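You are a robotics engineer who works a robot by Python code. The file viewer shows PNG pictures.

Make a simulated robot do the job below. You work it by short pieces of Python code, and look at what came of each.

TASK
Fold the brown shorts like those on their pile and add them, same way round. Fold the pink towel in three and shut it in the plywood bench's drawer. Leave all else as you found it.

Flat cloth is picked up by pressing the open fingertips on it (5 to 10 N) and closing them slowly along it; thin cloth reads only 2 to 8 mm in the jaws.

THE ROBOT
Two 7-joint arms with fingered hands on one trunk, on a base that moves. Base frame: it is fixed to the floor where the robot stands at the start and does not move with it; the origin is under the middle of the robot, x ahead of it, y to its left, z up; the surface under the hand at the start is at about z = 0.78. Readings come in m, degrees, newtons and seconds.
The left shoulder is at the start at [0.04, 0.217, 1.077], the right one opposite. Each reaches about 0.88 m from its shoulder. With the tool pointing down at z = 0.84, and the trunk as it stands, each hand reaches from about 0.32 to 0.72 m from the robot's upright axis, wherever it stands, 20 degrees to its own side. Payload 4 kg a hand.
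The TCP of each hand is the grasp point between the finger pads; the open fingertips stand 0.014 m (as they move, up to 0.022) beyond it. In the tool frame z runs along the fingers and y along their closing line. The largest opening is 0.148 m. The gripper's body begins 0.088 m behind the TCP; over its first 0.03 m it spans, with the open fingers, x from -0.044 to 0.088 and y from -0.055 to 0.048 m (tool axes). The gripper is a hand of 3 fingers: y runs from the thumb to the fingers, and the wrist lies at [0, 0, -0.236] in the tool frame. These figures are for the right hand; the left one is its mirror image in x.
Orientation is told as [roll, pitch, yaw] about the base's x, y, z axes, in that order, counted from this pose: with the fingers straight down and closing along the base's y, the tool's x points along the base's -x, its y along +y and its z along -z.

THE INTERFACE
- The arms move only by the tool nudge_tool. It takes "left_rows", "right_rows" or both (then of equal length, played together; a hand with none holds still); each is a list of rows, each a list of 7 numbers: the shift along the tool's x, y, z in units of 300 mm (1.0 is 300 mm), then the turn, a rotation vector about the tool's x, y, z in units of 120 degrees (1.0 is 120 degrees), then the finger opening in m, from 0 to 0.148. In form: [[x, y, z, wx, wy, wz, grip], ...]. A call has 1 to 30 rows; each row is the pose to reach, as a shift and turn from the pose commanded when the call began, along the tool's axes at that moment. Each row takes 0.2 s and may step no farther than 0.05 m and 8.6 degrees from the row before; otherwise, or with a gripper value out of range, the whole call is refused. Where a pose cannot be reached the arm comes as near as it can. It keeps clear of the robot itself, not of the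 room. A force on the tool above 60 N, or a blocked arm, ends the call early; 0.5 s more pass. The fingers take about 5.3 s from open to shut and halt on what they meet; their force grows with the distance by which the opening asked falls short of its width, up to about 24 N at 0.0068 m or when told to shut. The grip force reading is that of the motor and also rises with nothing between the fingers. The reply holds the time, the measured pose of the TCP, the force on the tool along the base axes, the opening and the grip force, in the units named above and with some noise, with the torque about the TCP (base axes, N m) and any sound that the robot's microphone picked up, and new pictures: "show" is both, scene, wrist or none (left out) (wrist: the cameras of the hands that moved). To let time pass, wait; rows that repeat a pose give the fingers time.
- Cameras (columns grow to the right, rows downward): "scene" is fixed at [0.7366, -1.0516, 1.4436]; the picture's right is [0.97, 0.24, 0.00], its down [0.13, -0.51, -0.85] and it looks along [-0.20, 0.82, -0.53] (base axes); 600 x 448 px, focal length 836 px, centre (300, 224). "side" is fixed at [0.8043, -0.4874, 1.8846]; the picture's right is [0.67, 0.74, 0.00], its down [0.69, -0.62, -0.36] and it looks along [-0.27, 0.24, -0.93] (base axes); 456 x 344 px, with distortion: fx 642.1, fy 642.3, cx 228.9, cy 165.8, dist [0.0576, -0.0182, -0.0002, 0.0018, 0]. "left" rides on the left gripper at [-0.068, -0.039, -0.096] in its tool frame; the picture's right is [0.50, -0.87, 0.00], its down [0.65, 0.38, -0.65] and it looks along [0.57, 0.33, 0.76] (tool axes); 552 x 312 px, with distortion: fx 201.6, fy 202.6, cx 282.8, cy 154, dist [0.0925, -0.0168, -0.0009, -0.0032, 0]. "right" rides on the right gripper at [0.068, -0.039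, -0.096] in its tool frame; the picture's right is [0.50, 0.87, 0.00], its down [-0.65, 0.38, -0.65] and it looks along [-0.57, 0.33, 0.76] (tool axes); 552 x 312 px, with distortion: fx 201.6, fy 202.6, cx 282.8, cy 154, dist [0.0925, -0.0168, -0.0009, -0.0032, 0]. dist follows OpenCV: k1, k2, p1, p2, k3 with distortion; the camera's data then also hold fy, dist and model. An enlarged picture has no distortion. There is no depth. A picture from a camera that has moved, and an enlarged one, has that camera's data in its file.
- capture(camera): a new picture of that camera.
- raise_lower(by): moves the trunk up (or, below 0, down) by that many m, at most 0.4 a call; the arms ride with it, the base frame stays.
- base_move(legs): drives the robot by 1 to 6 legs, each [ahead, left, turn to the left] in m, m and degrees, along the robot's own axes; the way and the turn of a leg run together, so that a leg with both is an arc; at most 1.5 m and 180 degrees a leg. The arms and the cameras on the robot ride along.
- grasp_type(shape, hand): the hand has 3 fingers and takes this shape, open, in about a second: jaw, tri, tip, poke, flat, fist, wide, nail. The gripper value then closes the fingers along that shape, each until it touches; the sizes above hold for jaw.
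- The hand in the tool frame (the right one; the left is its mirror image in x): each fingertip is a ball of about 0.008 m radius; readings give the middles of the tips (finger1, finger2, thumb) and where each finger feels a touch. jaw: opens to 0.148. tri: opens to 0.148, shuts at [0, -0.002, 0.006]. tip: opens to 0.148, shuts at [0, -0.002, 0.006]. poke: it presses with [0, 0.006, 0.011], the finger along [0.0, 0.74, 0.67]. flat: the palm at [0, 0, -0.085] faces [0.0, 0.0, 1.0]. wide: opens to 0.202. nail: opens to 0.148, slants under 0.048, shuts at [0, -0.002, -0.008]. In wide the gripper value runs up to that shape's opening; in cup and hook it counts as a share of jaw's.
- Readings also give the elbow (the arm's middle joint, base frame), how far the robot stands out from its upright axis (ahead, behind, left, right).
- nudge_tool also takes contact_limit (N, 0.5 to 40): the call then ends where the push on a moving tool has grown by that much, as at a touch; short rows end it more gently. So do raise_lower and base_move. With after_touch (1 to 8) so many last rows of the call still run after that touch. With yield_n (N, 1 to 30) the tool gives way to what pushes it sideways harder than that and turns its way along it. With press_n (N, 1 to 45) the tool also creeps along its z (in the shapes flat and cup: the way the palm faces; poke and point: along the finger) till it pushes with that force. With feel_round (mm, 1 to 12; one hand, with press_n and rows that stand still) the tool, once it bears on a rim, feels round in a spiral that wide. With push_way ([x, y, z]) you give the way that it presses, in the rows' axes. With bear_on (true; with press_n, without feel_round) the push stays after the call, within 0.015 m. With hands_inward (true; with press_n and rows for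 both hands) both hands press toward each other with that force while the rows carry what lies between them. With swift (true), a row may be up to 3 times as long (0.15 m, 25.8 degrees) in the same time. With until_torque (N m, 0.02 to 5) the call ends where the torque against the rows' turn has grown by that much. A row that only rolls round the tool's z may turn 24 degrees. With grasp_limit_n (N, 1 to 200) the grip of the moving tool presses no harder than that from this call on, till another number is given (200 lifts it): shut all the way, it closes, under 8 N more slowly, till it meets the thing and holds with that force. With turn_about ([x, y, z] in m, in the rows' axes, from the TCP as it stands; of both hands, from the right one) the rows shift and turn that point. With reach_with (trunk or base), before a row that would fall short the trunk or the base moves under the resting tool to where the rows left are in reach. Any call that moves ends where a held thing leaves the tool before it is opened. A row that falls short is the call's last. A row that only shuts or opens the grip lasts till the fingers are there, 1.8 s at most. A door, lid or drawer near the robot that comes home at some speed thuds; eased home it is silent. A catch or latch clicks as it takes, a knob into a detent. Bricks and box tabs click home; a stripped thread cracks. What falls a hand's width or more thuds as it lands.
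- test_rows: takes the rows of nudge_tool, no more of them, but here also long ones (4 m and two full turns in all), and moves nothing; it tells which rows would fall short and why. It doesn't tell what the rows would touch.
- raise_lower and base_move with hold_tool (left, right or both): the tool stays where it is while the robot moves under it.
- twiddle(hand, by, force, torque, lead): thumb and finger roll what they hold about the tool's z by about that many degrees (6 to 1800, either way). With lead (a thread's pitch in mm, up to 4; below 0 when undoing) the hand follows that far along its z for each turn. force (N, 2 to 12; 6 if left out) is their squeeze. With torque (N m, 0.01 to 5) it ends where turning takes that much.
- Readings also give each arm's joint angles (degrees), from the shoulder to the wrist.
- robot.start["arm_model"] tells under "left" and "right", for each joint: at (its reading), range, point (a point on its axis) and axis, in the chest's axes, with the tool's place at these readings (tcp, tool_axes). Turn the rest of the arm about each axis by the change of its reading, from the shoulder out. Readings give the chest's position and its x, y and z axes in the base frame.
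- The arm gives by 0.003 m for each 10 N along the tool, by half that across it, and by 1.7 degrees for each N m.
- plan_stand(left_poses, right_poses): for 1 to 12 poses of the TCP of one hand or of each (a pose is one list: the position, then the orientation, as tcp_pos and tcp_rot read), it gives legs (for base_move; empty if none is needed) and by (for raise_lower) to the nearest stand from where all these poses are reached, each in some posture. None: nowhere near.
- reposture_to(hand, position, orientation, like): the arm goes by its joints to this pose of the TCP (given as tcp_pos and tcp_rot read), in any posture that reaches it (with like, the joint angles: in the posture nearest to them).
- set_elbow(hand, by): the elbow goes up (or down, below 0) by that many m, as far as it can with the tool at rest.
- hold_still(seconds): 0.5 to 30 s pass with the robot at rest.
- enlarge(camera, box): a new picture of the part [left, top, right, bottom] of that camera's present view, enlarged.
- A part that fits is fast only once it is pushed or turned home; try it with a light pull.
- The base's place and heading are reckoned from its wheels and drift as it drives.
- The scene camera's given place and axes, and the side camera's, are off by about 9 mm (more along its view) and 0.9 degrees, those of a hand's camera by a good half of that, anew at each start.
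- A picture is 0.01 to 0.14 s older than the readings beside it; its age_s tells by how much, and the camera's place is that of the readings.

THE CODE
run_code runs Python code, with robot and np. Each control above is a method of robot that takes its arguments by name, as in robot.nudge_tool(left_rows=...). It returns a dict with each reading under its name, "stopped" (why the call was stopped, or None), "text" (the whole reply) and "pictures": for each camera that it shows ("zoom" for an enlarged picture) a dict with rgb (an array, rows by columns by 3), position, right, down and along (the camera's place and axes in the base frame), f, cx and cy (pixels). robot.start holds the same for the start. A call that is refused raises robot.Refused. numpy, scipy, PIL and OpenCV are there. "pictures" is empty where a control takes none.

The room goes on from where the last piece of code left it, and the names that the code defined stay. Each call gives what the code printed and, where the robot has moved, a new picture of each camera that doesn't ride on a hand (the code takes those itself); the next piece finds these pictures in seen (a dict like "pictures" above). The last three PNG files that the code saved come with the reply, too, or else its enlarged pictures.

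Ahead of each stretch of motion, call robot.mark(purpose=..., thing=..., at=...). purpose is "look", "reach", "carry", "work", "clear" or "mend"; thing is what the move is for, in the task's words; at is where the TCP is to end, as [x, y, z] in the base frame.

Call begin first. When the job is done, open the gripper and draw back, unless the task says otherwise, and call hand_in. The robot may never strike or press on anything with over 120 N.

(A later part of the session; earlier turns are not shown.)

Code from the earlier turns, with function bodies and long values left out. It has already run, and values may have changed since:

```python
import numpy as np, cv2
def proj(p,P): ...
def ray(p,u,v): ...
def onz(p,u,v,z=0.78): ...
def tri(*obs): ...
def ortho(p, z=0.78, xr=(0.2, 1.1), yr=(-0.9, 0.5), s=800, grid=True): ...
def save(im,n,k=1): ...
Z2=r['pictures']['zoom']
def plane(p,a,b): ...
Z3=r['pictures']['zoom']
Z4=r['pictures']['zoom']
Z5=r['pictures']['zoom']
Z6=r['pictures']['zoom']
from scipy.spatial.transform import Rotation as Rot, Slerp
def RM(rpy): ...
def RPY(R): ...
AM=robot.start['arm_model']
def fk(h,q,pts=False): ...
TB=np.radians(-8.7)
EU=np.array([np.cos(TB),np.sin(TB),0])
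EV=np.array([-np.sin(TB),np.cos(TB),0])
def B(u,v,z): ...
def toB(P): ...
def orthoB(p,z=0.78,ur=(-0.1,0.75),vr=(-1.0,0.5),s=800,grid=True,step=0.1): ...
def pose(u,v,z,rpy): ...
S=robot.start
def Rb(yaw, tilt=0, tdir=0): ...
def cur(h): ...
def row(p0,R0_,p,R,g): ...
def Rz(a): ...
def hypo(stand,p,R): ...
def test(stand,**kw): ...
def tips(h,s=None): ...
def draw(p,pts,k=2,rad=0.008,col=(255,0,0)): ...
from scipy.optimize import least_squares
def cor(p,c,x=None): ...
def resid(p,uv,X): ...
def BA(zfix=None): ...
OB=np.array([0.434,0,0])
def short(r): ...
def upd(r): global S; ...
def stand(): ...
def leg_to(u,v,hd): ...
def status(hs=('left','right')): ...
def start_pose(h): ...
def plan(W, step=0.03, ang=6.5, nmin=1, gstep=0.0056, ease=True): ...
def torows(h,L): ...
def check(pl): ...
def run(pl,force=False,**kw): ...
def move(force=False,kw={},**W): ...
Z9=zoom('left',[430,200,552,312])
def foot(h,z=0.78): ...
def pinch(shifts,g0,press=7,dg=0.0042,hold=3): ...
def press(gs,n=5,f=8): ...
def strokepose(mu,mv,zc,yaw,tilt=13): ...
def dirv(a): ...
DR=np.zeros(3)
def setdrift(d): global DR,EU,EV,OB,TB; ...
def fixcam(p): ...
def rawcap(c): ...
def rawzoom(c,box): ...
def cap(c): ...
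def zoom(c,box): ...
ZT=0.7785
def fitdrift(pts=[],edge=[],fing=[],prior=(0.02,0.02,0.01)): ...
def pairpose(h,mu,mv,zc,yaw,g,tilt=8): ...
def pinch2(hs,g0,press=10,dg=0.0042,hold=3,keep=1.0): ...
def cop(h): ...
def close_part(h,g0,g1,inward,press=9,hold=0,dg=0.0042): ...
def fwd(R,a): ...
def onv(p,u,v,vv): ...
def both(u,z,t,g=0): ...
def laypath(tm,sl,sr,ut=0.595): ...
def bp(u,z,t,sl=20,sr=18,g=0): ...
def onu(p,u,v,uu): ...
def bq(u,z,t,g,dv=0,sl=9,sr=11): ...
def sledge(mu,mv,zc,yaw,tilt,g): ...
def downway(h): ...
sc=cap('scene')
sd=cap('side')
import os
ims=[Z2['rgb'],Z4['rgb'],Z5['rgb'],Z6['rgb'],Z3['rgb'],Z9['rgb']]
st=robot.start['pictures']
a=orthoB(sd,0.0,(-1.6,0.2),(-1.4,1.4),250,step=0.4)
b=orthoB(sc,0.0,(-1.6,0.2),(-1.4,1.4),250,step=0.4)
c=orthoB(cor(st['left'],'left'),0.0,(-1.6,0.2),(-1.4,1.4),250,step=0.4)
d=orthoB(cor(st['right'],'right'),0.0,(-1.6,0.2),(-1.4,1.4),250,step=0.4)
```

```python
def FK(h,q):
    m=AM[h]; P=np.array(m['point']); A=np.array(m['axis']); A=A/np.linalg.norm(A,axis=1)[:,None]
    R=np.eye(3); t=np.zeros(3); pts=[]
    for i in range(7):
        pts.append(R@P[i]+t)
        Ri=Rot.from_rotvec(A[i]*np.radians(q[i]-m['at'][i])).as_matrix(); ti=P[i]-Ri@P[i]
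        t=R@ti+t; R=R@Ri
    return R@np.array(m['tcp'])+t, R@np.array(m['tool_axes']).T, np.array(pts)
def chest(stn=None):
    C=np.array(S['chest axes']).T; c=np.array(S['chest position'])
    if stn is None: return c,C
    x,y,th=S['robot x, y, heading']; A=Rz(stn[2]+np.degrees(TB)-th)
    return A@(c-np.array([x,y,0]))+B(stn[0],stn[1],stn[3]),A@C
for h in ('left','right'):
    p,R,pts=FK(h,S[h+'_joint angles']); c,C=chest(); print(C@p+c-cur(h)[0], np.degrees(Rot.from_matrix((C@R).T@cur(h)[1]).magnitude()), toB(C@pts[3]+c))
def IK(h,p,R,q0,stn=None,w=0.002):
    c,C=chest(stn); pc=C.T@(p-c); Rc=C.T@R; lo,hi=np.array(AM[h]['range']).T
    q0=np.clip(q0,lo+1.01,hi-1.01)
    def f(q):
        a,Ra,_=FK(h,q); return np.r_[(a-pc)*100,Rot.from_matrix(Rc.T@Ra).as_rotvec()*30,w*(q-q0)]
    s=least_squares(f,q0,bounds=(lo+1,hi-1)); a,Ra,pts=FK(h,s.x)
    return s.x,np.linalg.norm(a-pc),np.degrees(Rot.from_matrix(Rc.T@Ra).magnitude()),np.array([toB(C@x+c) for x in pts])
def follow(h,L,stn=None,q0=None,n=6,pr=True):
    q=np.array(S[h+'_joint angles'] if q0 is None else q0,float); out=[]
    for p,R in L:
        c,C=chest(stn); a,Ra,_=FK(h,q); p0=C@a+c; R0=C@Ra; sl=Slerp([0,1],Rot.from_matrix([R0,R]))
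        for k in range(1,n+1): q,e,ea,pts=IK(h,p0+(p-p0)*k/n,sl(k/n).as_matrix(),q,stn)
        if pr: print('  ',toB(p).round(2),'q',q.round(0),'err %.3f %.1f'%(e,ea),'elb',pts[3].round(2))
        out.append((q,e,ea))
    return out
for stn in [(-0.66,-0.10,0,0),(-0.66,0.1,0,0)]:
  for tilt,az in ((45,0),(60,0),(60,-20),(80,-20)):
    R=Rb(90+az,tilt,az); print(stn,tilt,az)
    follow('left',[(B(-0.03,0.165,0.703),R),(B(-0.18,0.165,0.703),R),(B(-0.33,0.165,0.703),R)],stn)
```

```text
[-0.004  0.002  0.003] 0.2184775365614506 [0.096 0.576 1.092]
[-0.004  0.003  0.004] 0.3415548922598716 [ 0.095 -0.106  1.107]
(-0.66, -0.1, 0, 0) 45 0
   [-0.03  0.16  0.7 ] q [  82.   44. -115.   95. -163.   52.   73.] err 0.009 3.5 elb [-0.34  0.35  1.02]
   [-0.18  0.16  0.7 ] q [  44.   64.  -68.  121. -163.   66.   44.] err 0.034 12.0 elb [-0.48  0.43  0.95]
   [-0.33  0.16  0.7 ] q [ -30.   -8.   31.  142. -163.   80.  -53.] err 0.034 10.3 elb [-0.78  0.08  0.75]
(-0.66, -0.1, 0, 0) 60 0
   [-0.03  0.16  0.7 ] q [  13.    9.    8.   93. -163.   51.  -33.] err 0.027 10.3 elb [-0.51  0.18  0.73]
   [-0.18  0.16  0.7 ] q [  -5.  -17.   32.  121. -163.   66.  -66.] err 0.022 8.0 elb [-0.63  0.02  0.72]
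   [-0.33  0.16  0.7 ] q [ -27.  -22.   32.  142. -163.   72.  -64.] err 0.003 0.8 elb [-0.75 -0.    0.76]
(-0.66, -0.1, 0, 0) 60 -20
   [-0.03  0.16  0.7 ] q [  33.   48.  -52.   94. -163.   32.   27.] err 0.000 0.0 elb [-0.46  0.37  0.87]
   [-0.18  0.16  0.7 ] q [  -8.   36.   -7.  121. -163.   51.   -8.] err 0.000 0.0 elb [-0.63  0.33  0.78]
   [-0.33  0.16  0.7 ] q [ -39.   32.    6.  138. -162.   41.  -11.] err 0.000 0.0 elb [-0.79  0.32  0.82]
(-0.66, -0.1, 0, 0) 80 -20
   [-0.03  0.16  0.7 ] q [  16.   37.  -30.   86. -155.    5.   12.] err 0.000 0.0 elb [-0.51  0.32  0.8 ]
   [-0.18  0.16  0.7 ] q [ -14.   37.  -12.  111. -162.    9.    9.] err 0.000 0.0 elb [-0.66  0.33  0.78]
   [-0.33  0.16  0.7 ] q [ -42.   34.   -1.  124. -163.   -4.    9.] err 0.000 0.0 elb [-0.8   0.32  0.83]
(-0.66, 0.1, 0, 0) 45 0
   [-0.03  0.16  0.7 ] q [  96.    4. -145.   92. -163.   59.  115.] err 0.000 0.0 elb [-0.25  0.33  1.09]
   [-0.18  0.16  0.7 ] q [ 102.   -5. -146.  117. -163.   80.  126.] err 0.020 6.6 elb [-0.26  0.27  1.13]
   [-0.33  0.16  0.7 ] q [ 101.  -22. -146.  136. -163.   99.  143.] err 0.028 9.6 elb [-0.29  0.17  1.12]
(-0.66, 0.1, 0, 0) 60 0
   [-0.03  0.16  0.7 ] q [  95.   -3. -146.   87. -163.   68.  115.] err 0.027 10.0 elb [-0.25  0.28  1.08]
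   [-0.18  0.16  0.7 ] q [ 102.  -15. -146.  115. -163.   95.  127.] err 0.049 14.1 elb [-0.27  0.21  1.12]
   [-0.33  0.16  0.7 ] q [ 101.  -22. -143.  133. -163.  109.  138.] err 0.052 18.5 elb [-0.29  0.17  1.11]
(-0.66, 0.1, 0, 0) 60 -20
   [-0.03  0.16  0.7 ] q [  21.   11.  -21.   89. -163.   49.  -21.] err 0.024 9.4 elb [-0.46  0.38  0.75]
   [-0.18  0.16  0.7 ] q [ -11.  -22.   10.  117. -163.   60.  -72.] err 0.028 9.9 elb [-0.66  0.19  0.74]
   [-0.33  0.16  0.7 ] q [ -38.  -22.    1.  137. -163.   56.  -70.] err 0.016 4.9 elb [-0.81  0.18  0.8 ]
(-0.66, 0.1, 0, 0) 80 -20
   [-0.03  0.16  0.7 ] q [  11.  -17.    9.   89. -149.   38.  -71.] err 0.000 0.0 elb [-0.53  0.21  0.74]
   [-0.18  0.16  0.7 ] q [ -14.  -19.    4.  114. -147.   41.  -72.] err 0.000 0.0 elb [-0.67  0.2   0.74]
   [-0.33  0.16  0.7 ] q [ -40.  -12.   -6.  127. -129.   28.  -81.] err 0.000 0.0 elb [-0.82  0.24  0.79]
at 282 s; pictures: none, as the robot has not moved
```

```python
import re
def brief(r):
    t=r['text']
    if 'every row is in reach' in t and 'fall short' not in t: return 'OK'
    return ' / '.join(re.findall(r'(\w+ hand would fall short: row [\d, ]+\(row \d+: [^;]*; short by [^;)]*)',t)) or t[:200]
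for stn in [(-0.66,-0.10,0,0),(-0.66,-0.10,0,-0.15),(-0.66,-0.10,0,-0.3),(-0.64,-0.2,15,0),(-0.64,-0.2,15,-0.15)]:
  for tilt,az in ((40,0),(45,-20),(55,-20),(60,-30),(60,0),(70,-15)):
    R=Rb(90+az,tilt,az)
    r=test(stn,left=[(B(-0.09,0.165,0.73),R),(B(-0.03,0.165,0.703),R),(B(-0.15,0.165,0.703),R),(B(-0.25,0.165,0.703),R),(B(-0.33,0.165,0.703),R),(B(-0.38,0.165,0.72),R)])
    print(stn,tilt,az,brief(r))
```

```text
(-0.66, -0.1, 0, 0) 40 0 left hand would fall short: row 1, 2, 3, 4, 5, 6 (row 1: joint 5 at its end (1 is at the shoulder); short by 0.012 m and 3.0 degrees
(-0.66, -0.1, 0, 0) 45 -20 left hand would fall short: row 3, 4, 5, 6 (row 3: joint 5 at its end (1 is at the shoulder); short by 0.01 m and 0.0 degrees
(-0.66, -0.1, 0, 0) 55 -20 left hand would fall short: row 6 (row 6: joint 4 at its end (1 is at the shoulder); short by 0.023 m and 0.0 degrees
(-0.66, -0.1, 0, 0) 60 -30 OK
(-0.66, -0.1, 0, 0) 60 0 left hand would fall short: row 1, 2, 3, 4, 5, 6 (row 1: joint 5 at its end (1 is at the shoulder); short by 0.101 m and 24.0 degrees
(-0.66, -0.1, 0, 0) 70 -15 left hand would fall short: row 1, 2, 3, 4, 5, 6 (row 1: joint 5 at its end (1 is at the shoulder); short by 0.116 m and 34.0 degrees
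(-0.66, -0.1, 0, -0.15) 40 0 left hand would fall short: row 4, 5, 6 (row 4: joint 5 at its end (1 is at the shoulder); short by 0.064 m and 0.0 degrees
(-0.66, -0.1, 0, -0.15) 45 -20 left hand would fall short: row 4, 5, 6 (row 4: joint 4 at its end (1 is at the shoulder); short by 0.03 m and 0.0 degrees
(-0.66, -0.1, 0, -0.15) 55 -20 left hand would fall short: row 4, 5, 6 (row 4: joint 4, 5 at its end (1 is at the shoulder); short by 0.04 m and 0.0 degrees
(-0.66, -0.1, 0, -0.15) 60 -30 left hand would fall short: row 4, 5, 6 (row 4: joint 4, 5 at its end (1 is at the shoulder); short by 0.005 m and 0.0 degrees
(-0.66, -0.1, 0, -0.15) 60 0 left hand would fall short: row 1, 2, 3, 4, 5, 6 (row 1: joint 5 at its end (1 is at the shoulder); short by 0.041 m and 15.0 degrees
(-0.66, -0.1, 0, -0.15) 70 -15 left hand would fall short: row 1, 2, 3, 4, 5, 6 (row 1: joint 5 at its end (1 is at the shoulder); short by 0.055 m and 23.0 degrees
(-0.66, -0.1, 0, -0.3) 40 0 left hand would fall short: row 4, 5, 6 (row 4: joint 4 at its end (1 is at the shoulder); short by 0.026 m and 0.0 degrees
(-0.66, -0.1, 0, -0.3) 45 -20 left hand would fall short: row 4, 5, 6 (row 4: joint 4 at its end (1 is at the shoulder); short by 0.019 m and 0.0 degrees
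(-0.66, -0.1, 0, -0.3) 55 -20 left hand would fall short: row 4, 5, 6 (row 4: joint 4 at its end (1 is at the shoulder); short by 0.05 m and 0.0 degrees
(-0.66, -0.1, 0, -0.3) 60 -30 left hand would fall short: row 4, 5, 6 (row 4: joint 4 at its end (1 is at the shoulder); short by 0.028 m and 0.0 degrees
(-0.66, -0.1, 0, -0.3) 60 0 left hand would fall short: row 3, 4, 5, 6 (row 3: joint 5 at its end (1 is at the shoulder); short by 0.056 m and 0.0 degrees
(-0.66, -0.1, 0, -0.3) 70 -15 left hand would fall short: row 3, 4, 5, 6 (row 3: joint 5 at its end (1 is at the shoulder); short by 0.029 m and 0.0 degrees
(-0.64, -0.2, 15, 0) 40 0 left hand would fall short: row 3, 4, 5, 6 (row 3: joint 5 at its end (1 is at the shoulder); short by 0.009 m and 0.0 degrees
(-0.64, -0.2, 15, 0) 45 -20 OK
(-0.64, -0.2, 15, 0) 55 -20 OK
(-0.64, -0.2, 15, 0) 60 -30 OK
(-0.64, -0.2, 15, 0) 60 0 left hand would fall short: row 1, 2, 3, 4, 5, 6 (row 1: joint 5 at its end (1 is at the shoulder); short by 0.069 m and 21.0 degrees
(-0.64, -0.2, 15, 0) 70 -15 OK
(-0.64, -0.2, 15, -0.15) 40 0 left hand would fall short: row 5, 6 (row 5: joint 4 at its end (1 is at the shoulder); short by 0.049 m and 0.0 degrees
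(-0.64, -0.2, 15, -0.15) 45 -20 left hand would fall short: row 6 (row 6: joint 4 at its end (1 is at the shoulder); short by 0.052 m and 0.0 degrees
(-0.64, -0.2, 15, -0.15) 55 -20 left hand would fall short: row 6 (row 6: joint 4 at its end (1 is at the shoulder); short by 0.049 m and 0.0 degrees
(-0.64, -0.2, 15, -0.15) 60 -30 OK
(-0.64, -0.2, 15, -0.15) 60 0 left hand would fall short: row 1, 2, 3, 4, 5, 6 (row 1: joint 5 at its end (1 is at the shoulder); short by 0.013 m and 8.0 degrees
(-0.64, -0.2, 15, -0.15) 70 -15 left hand would fall short: row 6 (row 6: joint 4 at its end (1 is at the shoulder); short by 0.045 m and 0.0 degrees
at 282 s; pictures: scene, side
```

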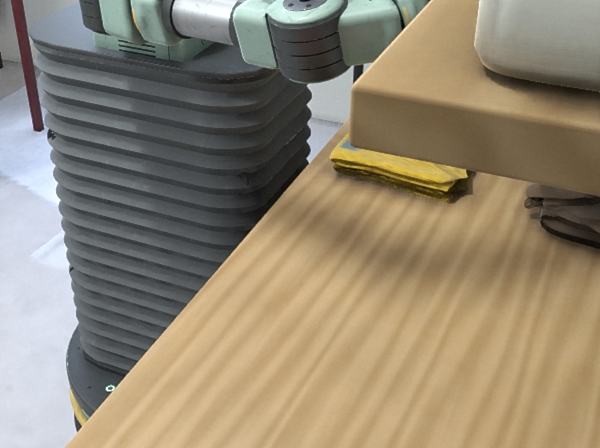

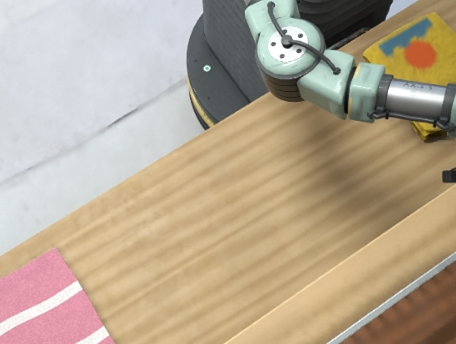

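```python
for stn in [(-0.66,-0.2,25,0),(-0.70,-0.2,25,0),(-0.68,-0.25,30,0),(-0.68,-0.15,20,0)]:
  for tilt,az in ((50,0),(60,0),(60,-8),(70,0),(70,-8)):
    R=Rb(90+az,tilt,az)
    W=[(B(-0.11,0.165,0.75),R),(B(-0.03,0.165,0.703),R),(B(-0.15,0.165,0.703),R),(B(-0.25,0.165,0.703),R),(B(-0.33,0.165,0.703),R),(B(-0.38,0.165,0.73),R)]
    r=test(stn,left=W)
    o=follow('left',W,stn,pr=False,n=3)
    print(stn,tilt,az,brief(r),[(int(x[0][4]),int(x[0][5]),int(x[0][3])) for x in o])
```

```text
(-0.66, -0.2, 25, 0) 50 0 left hand would fall short: row 3, 4, 5, 6 (row 3: joint 5 at its end (1 is at the shoulder); short by 0.06 m and 0.0 degrees [(-162, 51, 94), (-152, 37, 66), (-162, 52, 96), (-162, 61, 113), (-162, 68, 125), (-162, 75, 136)]
(-0.66, -0.2, 25, 0) 60 0 left hand would fall short: row 1, 2, 3, 4, 5, 6 (row 1: joint 5 at its end (1 is at the shoulder); short by 0.048 m and 18.0 degrees [(-162, 51, 93), (-162, 38, 68), (-162, 52, 95), (-162, 62, 114), (-162, 69, 126), (-162, 75, 136)]
(-0.66, -0.2, 25, 0) 60 -8 OK [(-162, 37, 93), (-148, 20, 65), (-162, 38, 96), (-162, 46, 113), (-162, 43, 124), (-162, 43, 133)]
(-0.66, -0.2, 25, 0) 70 0 left hand would fall short: row 1, 2, 3, 4, 5, 6 (row 1: joint 5 at its end (1 is at the shoulder); short by 0.078 m and 32.0 degrees [(-162, 51, 94), (-157, 35, 67), (-162, 46, 96), (-158, 48, 113), (-152, 45, 122), (-150, 46, 131)]
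(-0.66, -0.2, 25, 0) 70 -8 left hand would fall short: row 1 (row 1: joint 5 at its end (1 is at the shoulder); short by 0.059 m and 25.0 degrees [(-162, 29, 92), (-149, 11, 63), (-162, 24, 93), (-162, 27, 110), (-162, 23, 119), (-162, 23, 128)]
(-0.7, -0.2, 25, 0) 50 0 left hand would fall short: row 3, 4, 5, 6 (row 3: joint 5 at its end (1 is at the shoulder); short by 0.02 m and 0.0 degrees [(-158, 48, 84), (-139, 32, 51), (-162, 48, 88), (-162, 58, 107), (-162, 65, 120), (-162, 72, 130)]
(-0.7, -0.2, 25, 0) 60 0 left hand would fall short: row 1, 2, 3, 4, 5, 6 (row 1: joint 5 at its end (1 is at the shoulder); short by 0.037 m and 14.0 degrees [(-162, 46, 84), (-158, 30, 54), (-162, 48, 87), (-162, 58, 107), (-162, 65, 120), (-162, 72, 131)]
(-0.7, -0.2, 25, 0) 60 -8 OK [(-159, 31, 84), (-134, 8, 50), (-162, 32, 87), (-162, 44, 107), (-162, 45, 119), (-162, 47, 129)]
(-0.7, -0.2, 25, 0) 70 0 left hand would fall short: row 1, 2, 3, 4, 5, 6 (row 1: joint 5 at its end (1 is at the shoulder); short by 0.072 m and 29.0 degrees [(-162, 46, 85), (-150, 27, 53), (-162, 42, 88), (-161, 46, 107), (-157, 45, 118), (-156, 48, 128)]
(-0.7, -0.2, 25, 0) 70 -8 OK [(-162, 24, 83), (-147, 1, 48), (-162, 21, 85), (-162, 27, 104), (-162, 25, 115), (-162, 27, 125)]
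(-0.68, -0.25, 30, 0) 50 0 left hand would fall short: row 4, 5, 6 (row 4: joint 5 at its end (1 is at the shoulder); short by 0.006 m and 0.0 degrees [(-148, 42, 79), (-122, 28, 42), (-156, 43, 84), (-162, 57, 104), (-162, 64, 117), (-162, 70, 128)]
(-0.68, -0.25, 30, 0) 60 0 OK [(-162, 34, 81), (-140, 13, 46), (-162, 38, 85), (-162, 52, 104), (-161, 50, 116), (-160, 52, 126)]
(-0.68, -0.25, 30, 0) 60 -8 OK [(-141, 22, 77), (-88, 19, 39), (-141, 30, 81), (-151, 33, 101), (-155, 31, 112), (-157, 31, 122)]
(-0.68, -0.25, 30, 0) 70 0 left hand would fall short: row 1, 2, 3, 4, 5, 6 (row 1: joint 5 at its end (1 is at the shoulder); short by 0.059 m and 24.0 degrees [(-162, 30, 81), (-142, 6, 45), (-162, 25, 83), (-162, 30, 102), (-162, 27, 112), (-162, 29, 122)]
(-0.68, -0.25, 30, 0) 70 -8 OK [(-159, 12, 76), (-150, -12, 36), (-162, 9, 78), (-162, 14, 97), (-162, 13, 108), (-162, 14, 118)]
(-0.68, -0.15, 20, 0) 50 0 left hand would fall short: row 1, 2, 3, 4, 5, 6 (row 1: joint 5 at its end (1 is at the shoulder); short by 0.02 m and 7.0 degrees [(-162, 52, 95), (-160, 40, 71), (-162, 53, 97), (-162, 62, 115), (-162, 70, 127), (-162, 77, 138)]
(-0.68, -0.15, 20, 0) 60 0 left hand would fall short: row 1, 2, 3, 4, 5, 6 (row 1: joint 5 at its end (1 is at the shoulder); short by 0.058 m and 21.0 degrees [(-162, 51, 94), (-162, 38, 68), (-162, 53, 97), (-162, 62, 115), (-162, 70, 128), (-162, 77, 138)]
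(-0.68, -0.15, 20, 0) 60 -8 left hand would fall short: row 1, 2, 3, 4, 5, 6 (row 1: joint 5 at its end (1 is at the shoulder); short by 0.042 m and 16.0 degrees [(-162, 52, 96), (-158, 39, 70), (-162, 53, 98), (-162, 63, 116), (-162, 70, 128), (-162, 74, 138)]
(-0.68, -0.15, 20, 0) 70 0 left hand would fall short: row 1, 2, 3, 4, 5, 6 (row 1: joint 5 at its end (1 is at the shoulder); short by 0.084 m and 32.0 degrees [(-162, 52, 95), (-162, 39, 70), (-162, 53, 98), (-162, 63, 116), (-155, 64, 126), (-152, 68, 136)]
(-0.68, -0.15, 20, 0) 70 -8 left hand would fall short: row 1, 2, 3, 4, 5, 6 (row 1: joint 5 at its end (1 is at the shoulder); short by 0.076 m and 31.0 degrees [(-162, 50, 96), (-149, 33, 69), (-158, 43, 97), (-158, 44, 114), (-154, 40, 124), (-153, 41, 133)]
at 282 s; pictures: scene, side
```

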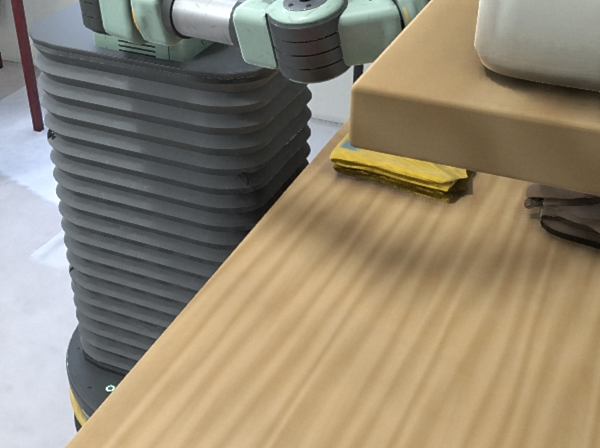

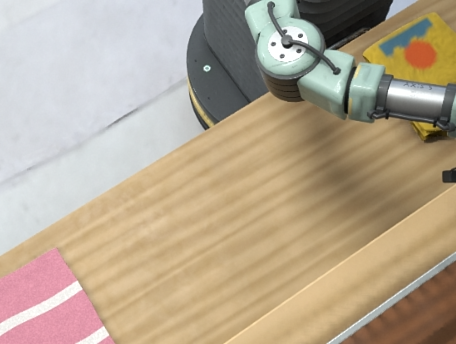

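```python
for stn in [(-0.62,-0.28,0,0),(-0.66,-0.25,0,0),(-0.66,-0.30,0,0),(-0.58,-0.32,0,0)]:
  for tilt,az in ((50,-10),(55,-15),(60,-10),(60,-18),(65,-15)):
    R=Rb(90+az,tilt,az)
    W=[(B(-0.11,0.175,0.75),R),(B(-0.03,0.165,0.703),R),(B(-0.15,0.165,0.703),R),(B(-0.25,0.165,0.703),R),(B(-0.33,0.165,0.703),R),(B(-0.38,0.175,0.73),R)]
    r=test(stn,left=W)
    o=follow('left',W,stn,pr=False,n=3)
    print(stn,tilt,az,brief(r)[:60],[(int(x[0][4]),int(x[0][5]),int(x[0][3])) for x in o])
```

```text
(-0.62, -0.28, 0, 0) 50 -10 OK [(-155, 23, 107), (-147, 18, 89), (-162, 25, 110), (-162, 24, 121), (-142, 24, 127), (-117, 39, 130)]
(-0.62, -0.28, 0, 0) 55 -15 OK [(-161, 11, 104), (-150, 6, 85), (-162, 12, 106), (-162, 10, 117), (-109, 15, 122), (-96, 36, 125)]
(-0.62, -0.28, 0, 0) 60 -10 OK [(-162, 18, 107), (-149, 16, 88), (-162, 18, 108), (-162, 13, 118), (-141, 5, 122), (-92, 27, 125)]
(-0.62, -0.28, 0, 0) 60 -18 left hand would fall short: row 5, 6 (row 5: joint 1, 5 at i [(-155, 3, 101), (-151, -1, 82), (-162, 3, 102), (-162, 0, 113), (-162, -5, 116), (-162, -8, 116)]
(-0.62, -0.28, 0, 0) 65 -15 left hand would fall short: row 6 (row 6: joint 1, 5 at its  [(-162, 5, 102), (-158, 0, 83), (-162, 3, 102), (-162, -1, 112), (-162, -9, 116), (-162, -15, 114)]
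(-0.66, -0.25, 0, 0) 50 -10 OK [(-153, 29, 105), (-144, 23, 84), (-162, 31, 108), (-162, 35, 122), (-162, 31, 129), (-141, 33, 134)]
(-0.66, -0.25, 0, 0) 55 -15 OK [(-154, 17, 102), (-143, 10, 81), (-162, 19, 104), (-162, 20, 118), (-162, 15, 124), (-118, 25, 129)]
(-0.66, -0.25, 0, 0) 60 -10 OK [(-162, 25, 105), (-151, 19, 84), (-162, 25, 106), (-162, 23, 119), (-162, 16, 125), (-129, 15, 129)]
(-0.66, -0.25, 0, 0) 60 -18 left hand would fall short: row 6 (row 6: joint 1 at its end [(-157, 9, 99), (-149, 1, 78), (-162, 9, 101), (-162, 9, 114), (-162, 3, 120), (-90, 19, 125)]
(-0.66, -0.25, 0, 0) 65 -15 left hand would fall short: row 6 (row 6: joint 1 at its end [(-162, 11, 100), (-155, 4, 79), (-162, 10, 102), (-162, 8, 114), (-162, 1, 119), (-162, -2, 123)]
(-0.66, -0.3, 0, 0) 50 -10 OK [(-135, 20, 97), (-119, 14, 76), (-159, 18, 100), (-162, 20, 114), (-151, 18, 121), (-118, 32, 125)]
(-0.66, -0.3, 0, 0) 55 -15 OK [(-127, 6, 94), (-121, -5, 73), (-59, -18, 97), (-60, -20, 110), (-73, -21, 116), (-93, -17, 120)]
(-0.66, -0.3, 0, 0) 60 -10 OK [(-162, 12, 97), (-152, 5, 76), (-162, 12, 99), (-162, 11, 111), (-162, 4, 117), (-92, 18, 121)]
(-0.66, -0.3, 0, 0) 60 -18 OK [(-138, -4, 91), (-139, -12, 69), (-135, -2, 93), (-136, -3, 106), (-162, -7, 112), (-162, -10, 112)]
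(-0.66, -0.3, 0, 0) 65 -15 left hand would fall short: row 6 (row 6: joint 1, 5 at its  [(-149, 0, 92), (-151, -8, 71), (-154, -1, 94), (-156, -3, 106), (-157, -9, 111), (-162, -14, 112)]
(-0.58, -0.32, 0, 0) 50 -10 OK [(-156, 13, 107), (-149, 11, 90), (-162, 14, 109), (-134, 17, 118), (-107, 31, 121), (-101, 48, 123)]
(-0.58, -0.32, 0, 0) 55 -15 OK [(-58, -3, 103), (-61, 0, 86), (-72, -16, 104), (-77, -33, 113), (-80, -49, 116), (-85, -58, 117)]
(-0.58, -0.32, 0, 0) 60 -10 left hand would fall short: row 5, 6 (row 5: joint 1, 5 at i [(-162, 5, 107), (-158, 6, 89), (-162, 7, 106), (-162, 0, 114), (-162, -6, 114), (-162, -13, 111)]
(-0.58, -0.32, 0, 0) 60 -18 OK [(-110, -12, 100), (-120, -13, 83), (-92, -24, 100), (-88, -41, 108), (-87, -57, 111), (-90, -65, 112)]
(-0.58, -0.32, 0, 0) 65 -15 left hand would fall short: row 5, 6 (row 5: joint 1, 5 at i [(-89, -22, 100), (-97, -19, 84), (-82, -35, 100), (-80, -52, 108), (-79, -69, 110), (-81, -78, 111)]
at 282 s; pictures: scene, side
```

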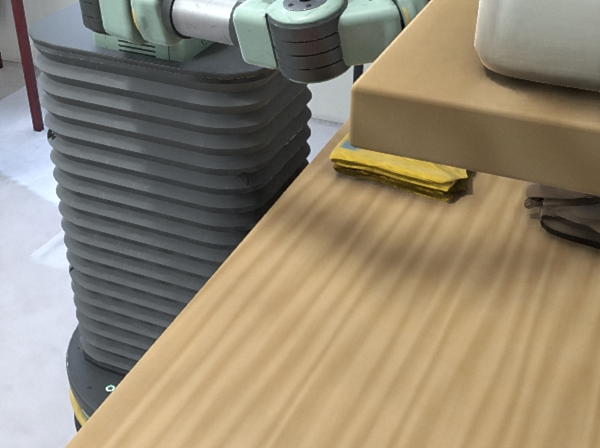

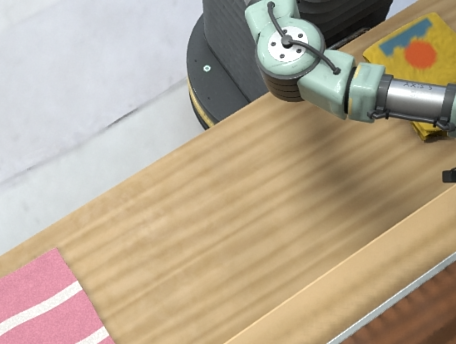

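```python
robot.mark(purpose='reach',thing="the plywood bench's drawer handle",at=[float(x) for x in B(-0.034,0.165,0.703)])
Lg=leg_to(-0.68,-0.27,0); print(Lg)
r=upd(robot.base_move(legs=[Lg])); CMD={'left':None,'right':None}
status()
L=cap('left'); Rr=cap('right'); sc=cap('scene'); sd=cap('side')
save(L['rgb'],'a.png',2); save(Rr['rgb'],'b.png',2)
```

```text
[-0.38582214567865014, -0.49635810696602617, 0.9248405979526488]
stopped None t 285.8 stand [-0.696 -0.271 -0.425] chest z 1.0779
left [-0.005 -0.138  0.957] [0.1, 27.5, 126.8] F [0.4, 1.0, 2.1] gap 0.1248 gf 0.0 q [90.9, 27.0, -72.3, 66.5, -122.9, 95.0, 56.0] elb [-0.315  0.083  1.093]
right [-0.003 -0.369  0.956] [5.6, -27.1, 30.7] F [0.7, 0.3, 0.1] gap 0.1233 gf 0.0 q [93.5, 21.9, -77.6, 60.7, -114.8, 91.0, 60.5] elb [-0.308 -0.599  1.106]
at 286 s; pictures: scene, side, a.png, b.png
```

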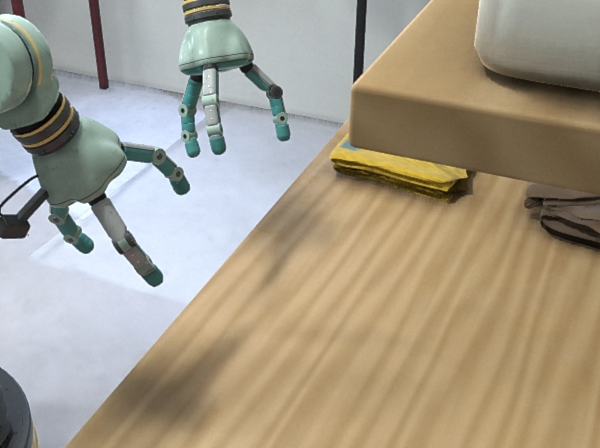

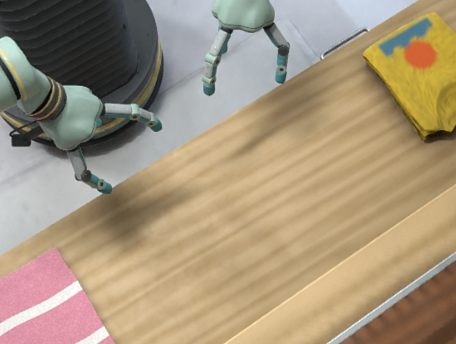

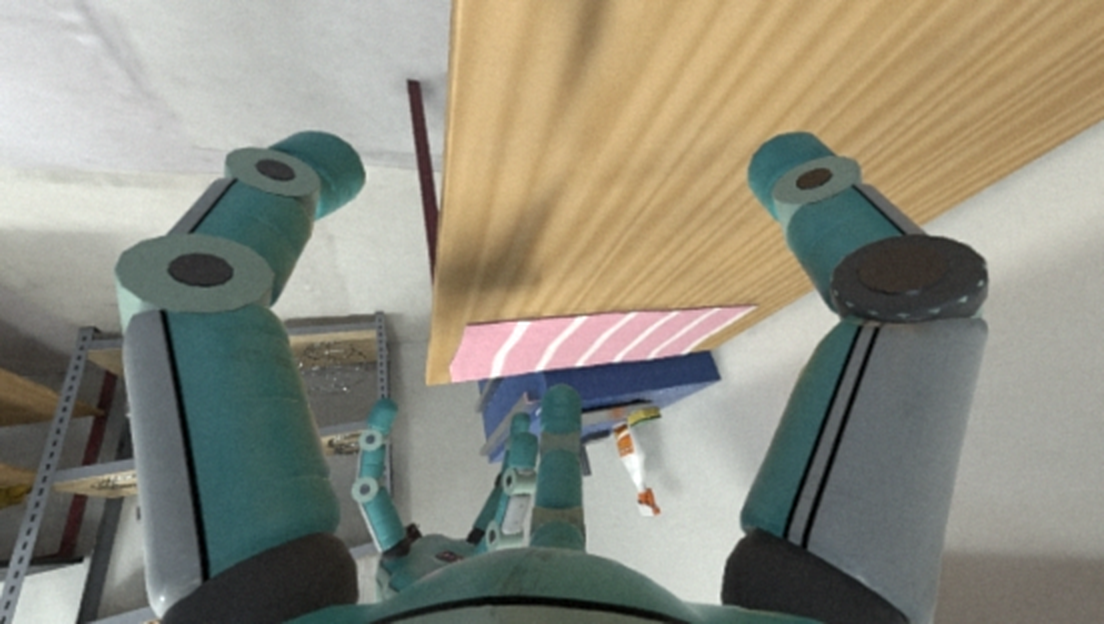

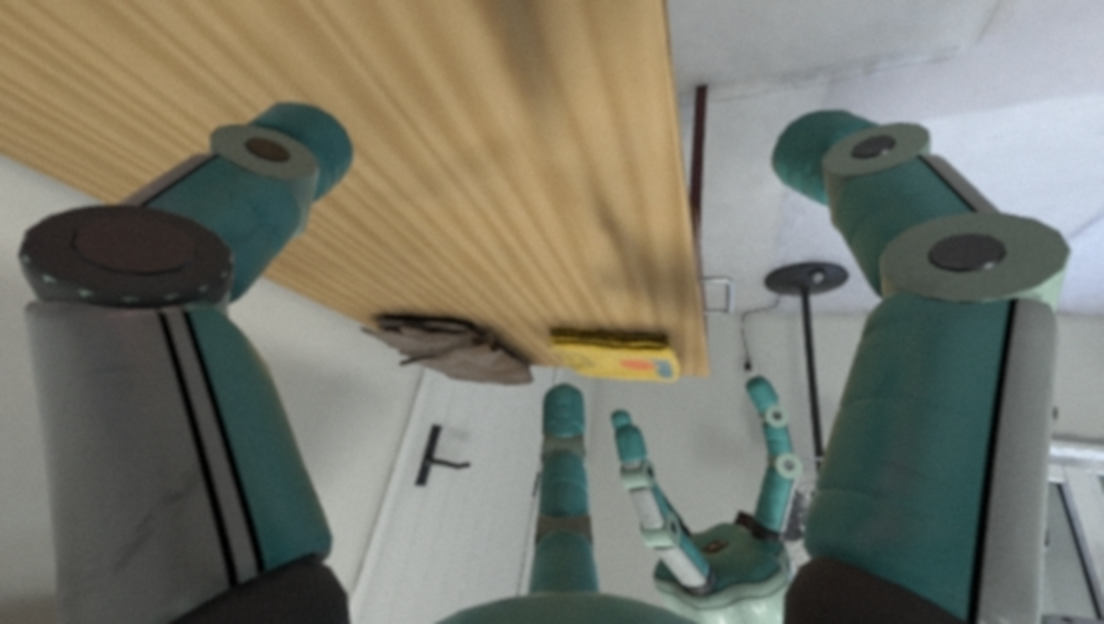

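```python
Zh=zoom('right',[320,110,412,162+10]); Zsd=zoom('side',[290,10,404,96]); Zt=zoom('left',[200,130,400,243])
save(Zh['rgb'],'a.png',2); save(Zsd['rgb'],'b.png',2); save(Zt['rgb'],'c.png',2.4)
for z in (Zh,Zsd,Zt): print(z['rgb'].shape,z['f'])
for h in ('left','right'): print(proj(sc,tips(h)).round(1), proj(sd,tips(h)).round(1))
```

```text
(315, 552, 3) 1034.4
(347, 456, 3) 2587.5
(315, 552, 3) 568.8
[[182.4 151.3]
 [205.  148.2]
 [271.2 135. ]] [[214.8  45.9]
 [201.   85.8]
 [271.5  75.1]]
[[ 70.4 246.1]
 [164.7 188.5]
 [134.8 277.6]] [[ 88.3 119. ]
 [146.5 121.7]
 [ 96.5 182.7]]
at 286 s; pictures: a.png, b.png, c.png
```

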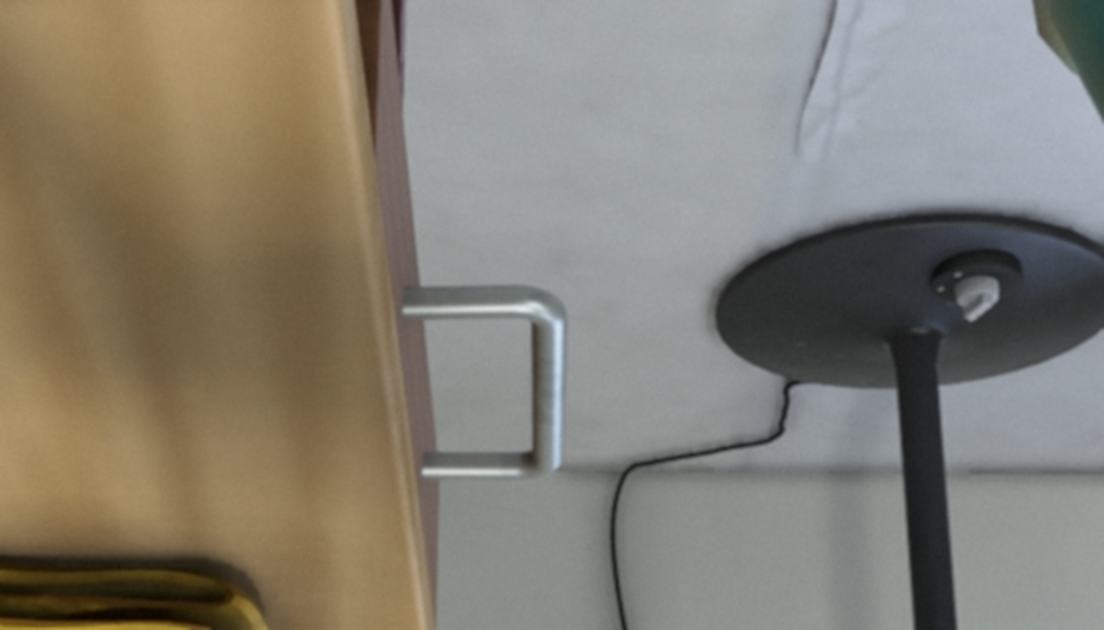

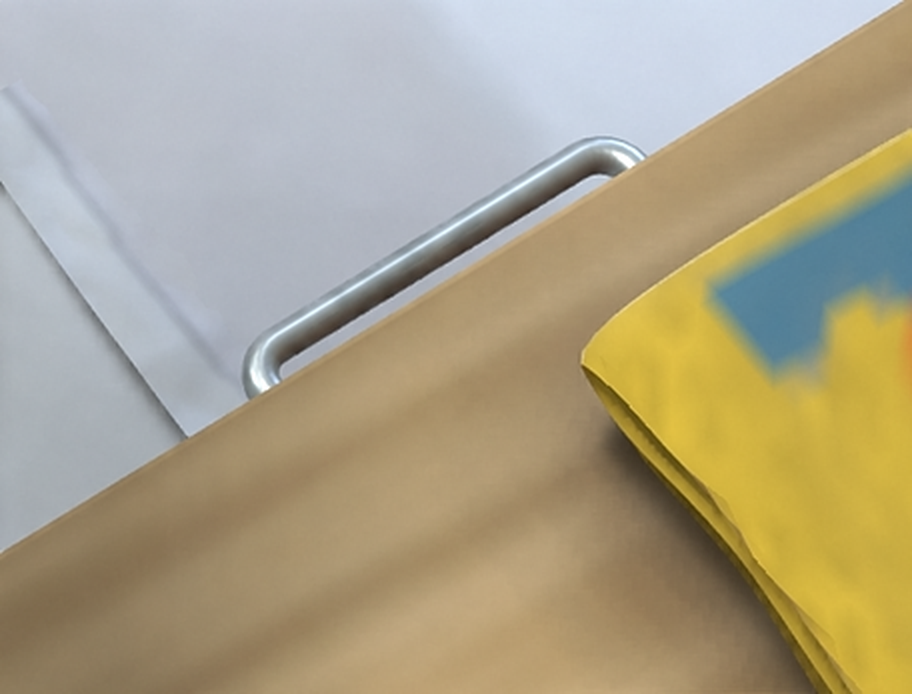

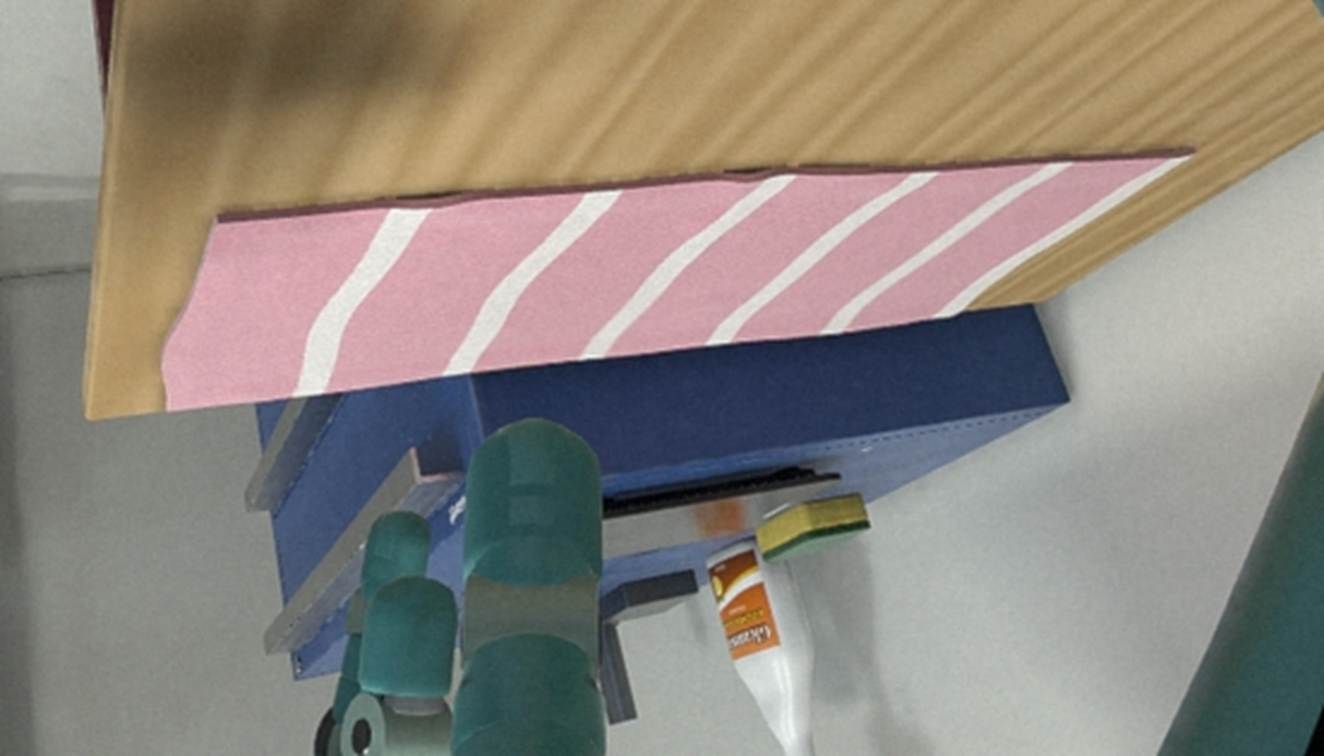

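```python
Fs=rawzoom('scene',[40,90,320,299]); Fd=rawzoom('side',[60,30,310,219])
T6=list(tips('left'))+list(tips('right'))
save(draw(fixcam(Fs),T6,2),'a.png'); save(draw(fixcam(Fd),T6,2.5),'b.png')
print((proj(fixcam(Fs),np.array(T6))*2).round(0)); print((proj(fixcam(Fd),np.array(T6))*2.5).round(0))
```

```text
[[610. 263.]
 [707. 250.]
 [991. 193.]
 [130. 669.]
 [534. 422.]
 [406. 804.]]
[[705.  75.]
 [642. 256.]
 [964. 207.]
 [128. 408.]
 [393. 420.]
 [165. 698.]]
at 286 s; pictures: a.png, b.png
```

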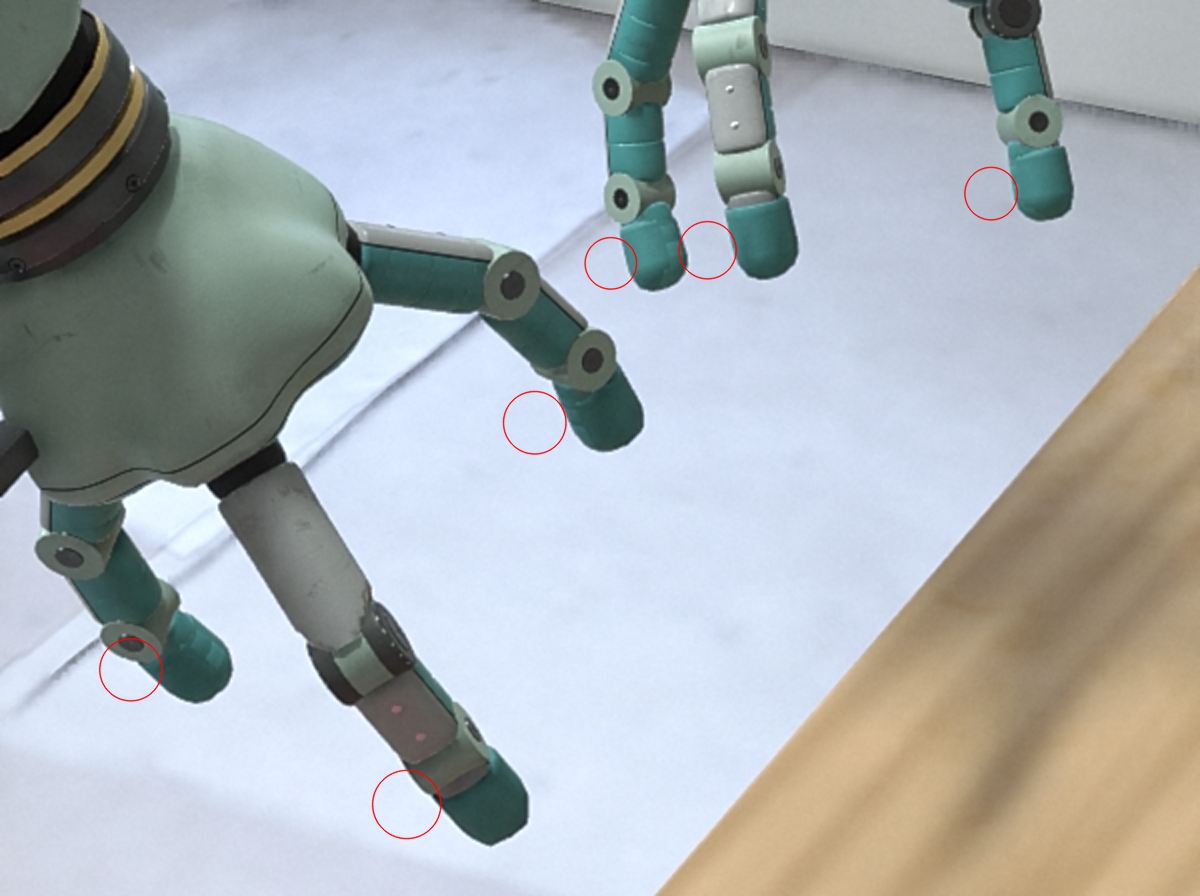

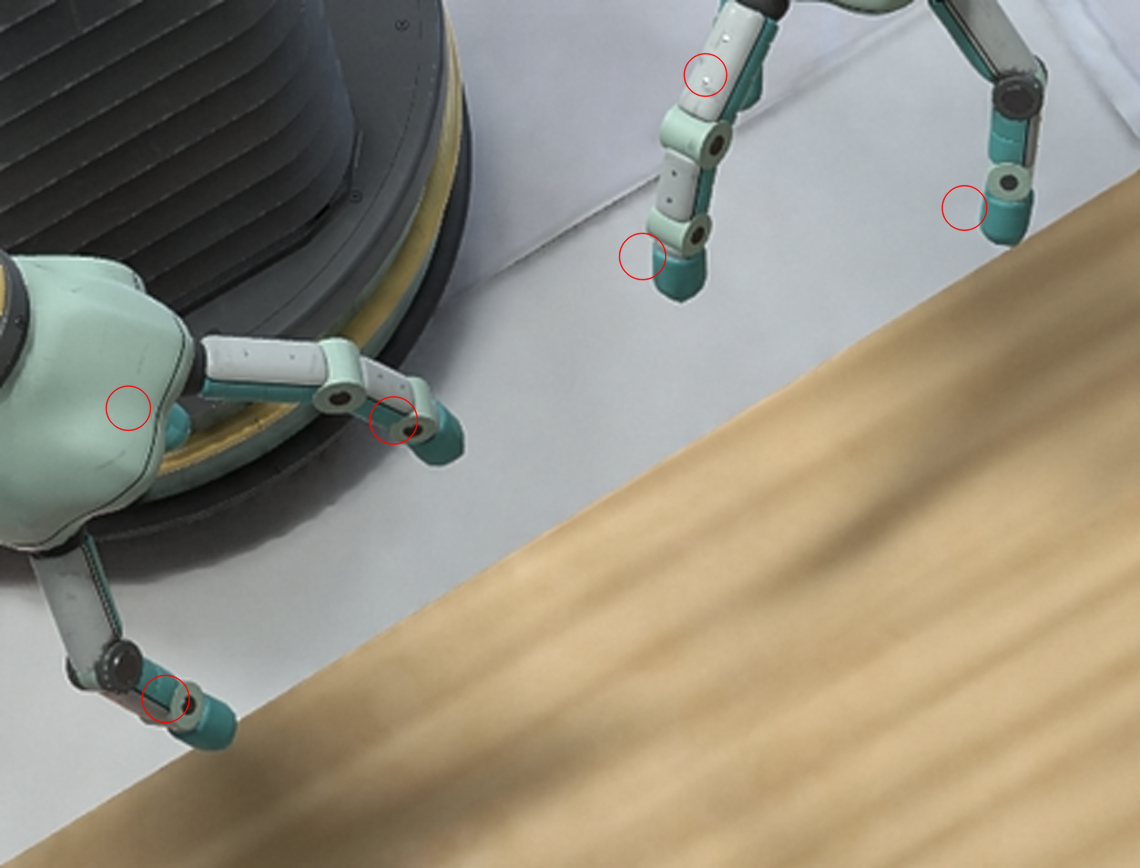

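```python
print(DR)
os_=[(656,260),(766,247),(1044,190),(197,666),(606,414),(490,805)]
od_={1:(680,274),2:(1006,218),4:(438,438),5:(209,724)}
fing=[(Fs,np.array(uv)/2,T6[i]) for i,uv in enumerate(os_)]+[(Fd,np.array(uv)/2.5,T6[i]) for i,uv in od_.items()]
edge=[(Zh,np.array((342,5))/2),(Zh,np.array((419,600))/2),(L,np.array((456,5))/2),(Zt,np.array((90,410))/2.4),(Rr,np.array((664,5))/2)]
fitdrift(edge=[],fing=fing,prior=(0.03,0.03,0.02))
for p,uv in edge: print('edge',toB(onz(p,*uv,ZT-0.002)).round(4))
Zsd=zoom('side',[290,10,404,96])
for a,b in (((548,303),(255,355)),((545,464),(610,145))):
    X,e=tri((Zh,a[0]/2,a[1]/2),(Zsd,b[0]/2,b[1]/2)); print('handle corner',toB(X).round(4),np.round(e,4))
for uv in ((404,303),(424,465)): print('root',toB(onz(Zh,uv[0]/2,uv[1]/2,0.703)).round(4))
for uv in ((218,220),(1193,155),(945,316),(167,410),(163,355),(88,418),(1040,300)): print(uv,toB(onz(Zt,uv[0]/2.4,uv[1]/2.4,0.783)).round(3))
status()
```

```text
[ 0.015 -0.002 -0.001]
[-0.4 -0.3 -0.6  0.4  0.1 -0.1 -0.1  0.   0.1 -0.6 -0.1  0.2  0.3  0.  -0.2 -0.4 -0.5 -0.5 -0.5  0.2  0.5  0.4  0.6  0.   0.1 -0.5 -0.3  0.3 -0.4 -0.2  0.1
  0.5 -0. ]
drift [ 0.004 -0.01 ] -0.7435223755786229
edge [ 0.001 -0.139  0.776]
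edge [0.003 0.17  0.776]
edge [ 0.004 -0.152  0.776]
edge [ 0.009 -0.77   0.776]
edge [ 0.    -0.323  0.776]
handle corner [-0.035  0.113  0.706] [0.002 0.002]
handle corner [-0.034  0.229  0.706] [0.002 0.002]
root [0.006 0.114 0.703]
root [0.006 0.234 0.703]
(218, 220) [ 0.048 -0.527  0.783]
(1193, 155) [ 0.587 -0.541  0.783]
(945, 316) [ 0.58  -0.781  0.783]
(167, 410) [ 0.048 -0.766  0.783]
(163, 355) [ 0.039 -0.678  0.783]
(88, 418) [ 0.007 -0.763  0.783]
(1040, 300) [ 0.659 -0.772  0.783]
stopped None t 285.8 stand [-0.681 -0.271  0.244] chest z 1.0779
left [ 0.008 -0.13   0.957] [0.1, 27.5, 126.8] F [0.4, 1.0, 2.1] gap 0.1248 gf 0.0 q [90.9, 27.0, -72.3, 66.5, -122.9, 95.0, 56.0] elb [-0.305  0.087  1.093]
right [ 0.013 -0.361  0.956] [5.6, -27.1, 30.7] F [0.7, 0.3, 0.1] gap 0.1233 gf 0.0 q [93.5, 21.9, -77.6, 60.7, -114.8, 91.0, 60.5] elb [-0.29  -0.595  1.106]
at 286 s; pictures: 489_zoom.png
```

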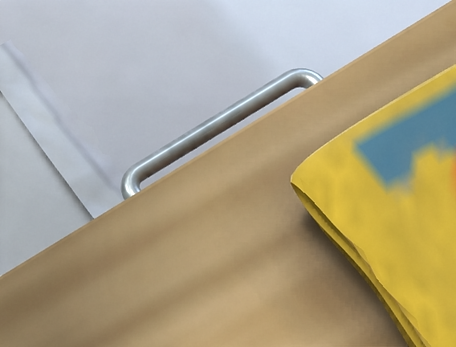

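```python
def Rbar(tilt,az):
    R=Rb(90+az,tilt,az); z=R[:,2]; y=np.cross(z,EV); y/=np.linalg.norm(y)
    if y@R[:,1]<0: y=-y
    return np.array([np.cross(y,z),y,z]).T
RH=Rbar(52,-10); HB=B(-0.0345,0.171,0.706)
dH=RH[:,2]; nH=-RH[:,1]; print(toB(OB+dH),toB(OB+nH))
pre=HB-0.05*dH-0.007*nH
grasp=HB+0.008*dH-0.005*nH
print(toB(pre),toB(grasp))
W=[(B(-0.085,0.09,0.86),Slerp([0,1],Rot.from_matrix([cur('left')[1],RH]))(0.65).as_matrix(),0.075),(pre,RH,0.045)]
print(brief(test(None,left=[(p,R) for p,R,g in W]+[(grasp,RH)]+[(grasp-k*EU,RH) for k in (0.1,0.2,0.3,0.35)])))
robot.mark(purpose='reach',thing="the plywood bench's drawer handle",at=[float(x) for x in grasp])
r=move(left=W); status(['left'])
L=cap('left'); Zh2=zoom('right',[300,100,420,168])
save(draw(L,[HB+k*EV for k in (-0.055,0,0.055)],2,rad=0.005),'a.png'); save(draw(Zh2,list(tips('left'))+[HB],2),'b.png')
```

```text
[ 0.776 -0.137 -0.616] [ 0.622 -0.     0.783]
[-0.078  0.178  0.731] [-0.031  0.17   0.697]
OK
stopped None t 290.4 stand [-0.681 -0.271  0.244] chest z 1.0781
left [-0.078  0.178  0.732] [-51.7, 5.0, 74.5] F [1.2, 0.9, 2.7] gap 0.0445 gf 0.1 q [52.4, 68.9, -76.1, 89.9, -138.1, 22.5, 35.2] elb [-0.514  0.276  0.988]
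at 290 s; pictures: scene, side, a.png, b.png
```

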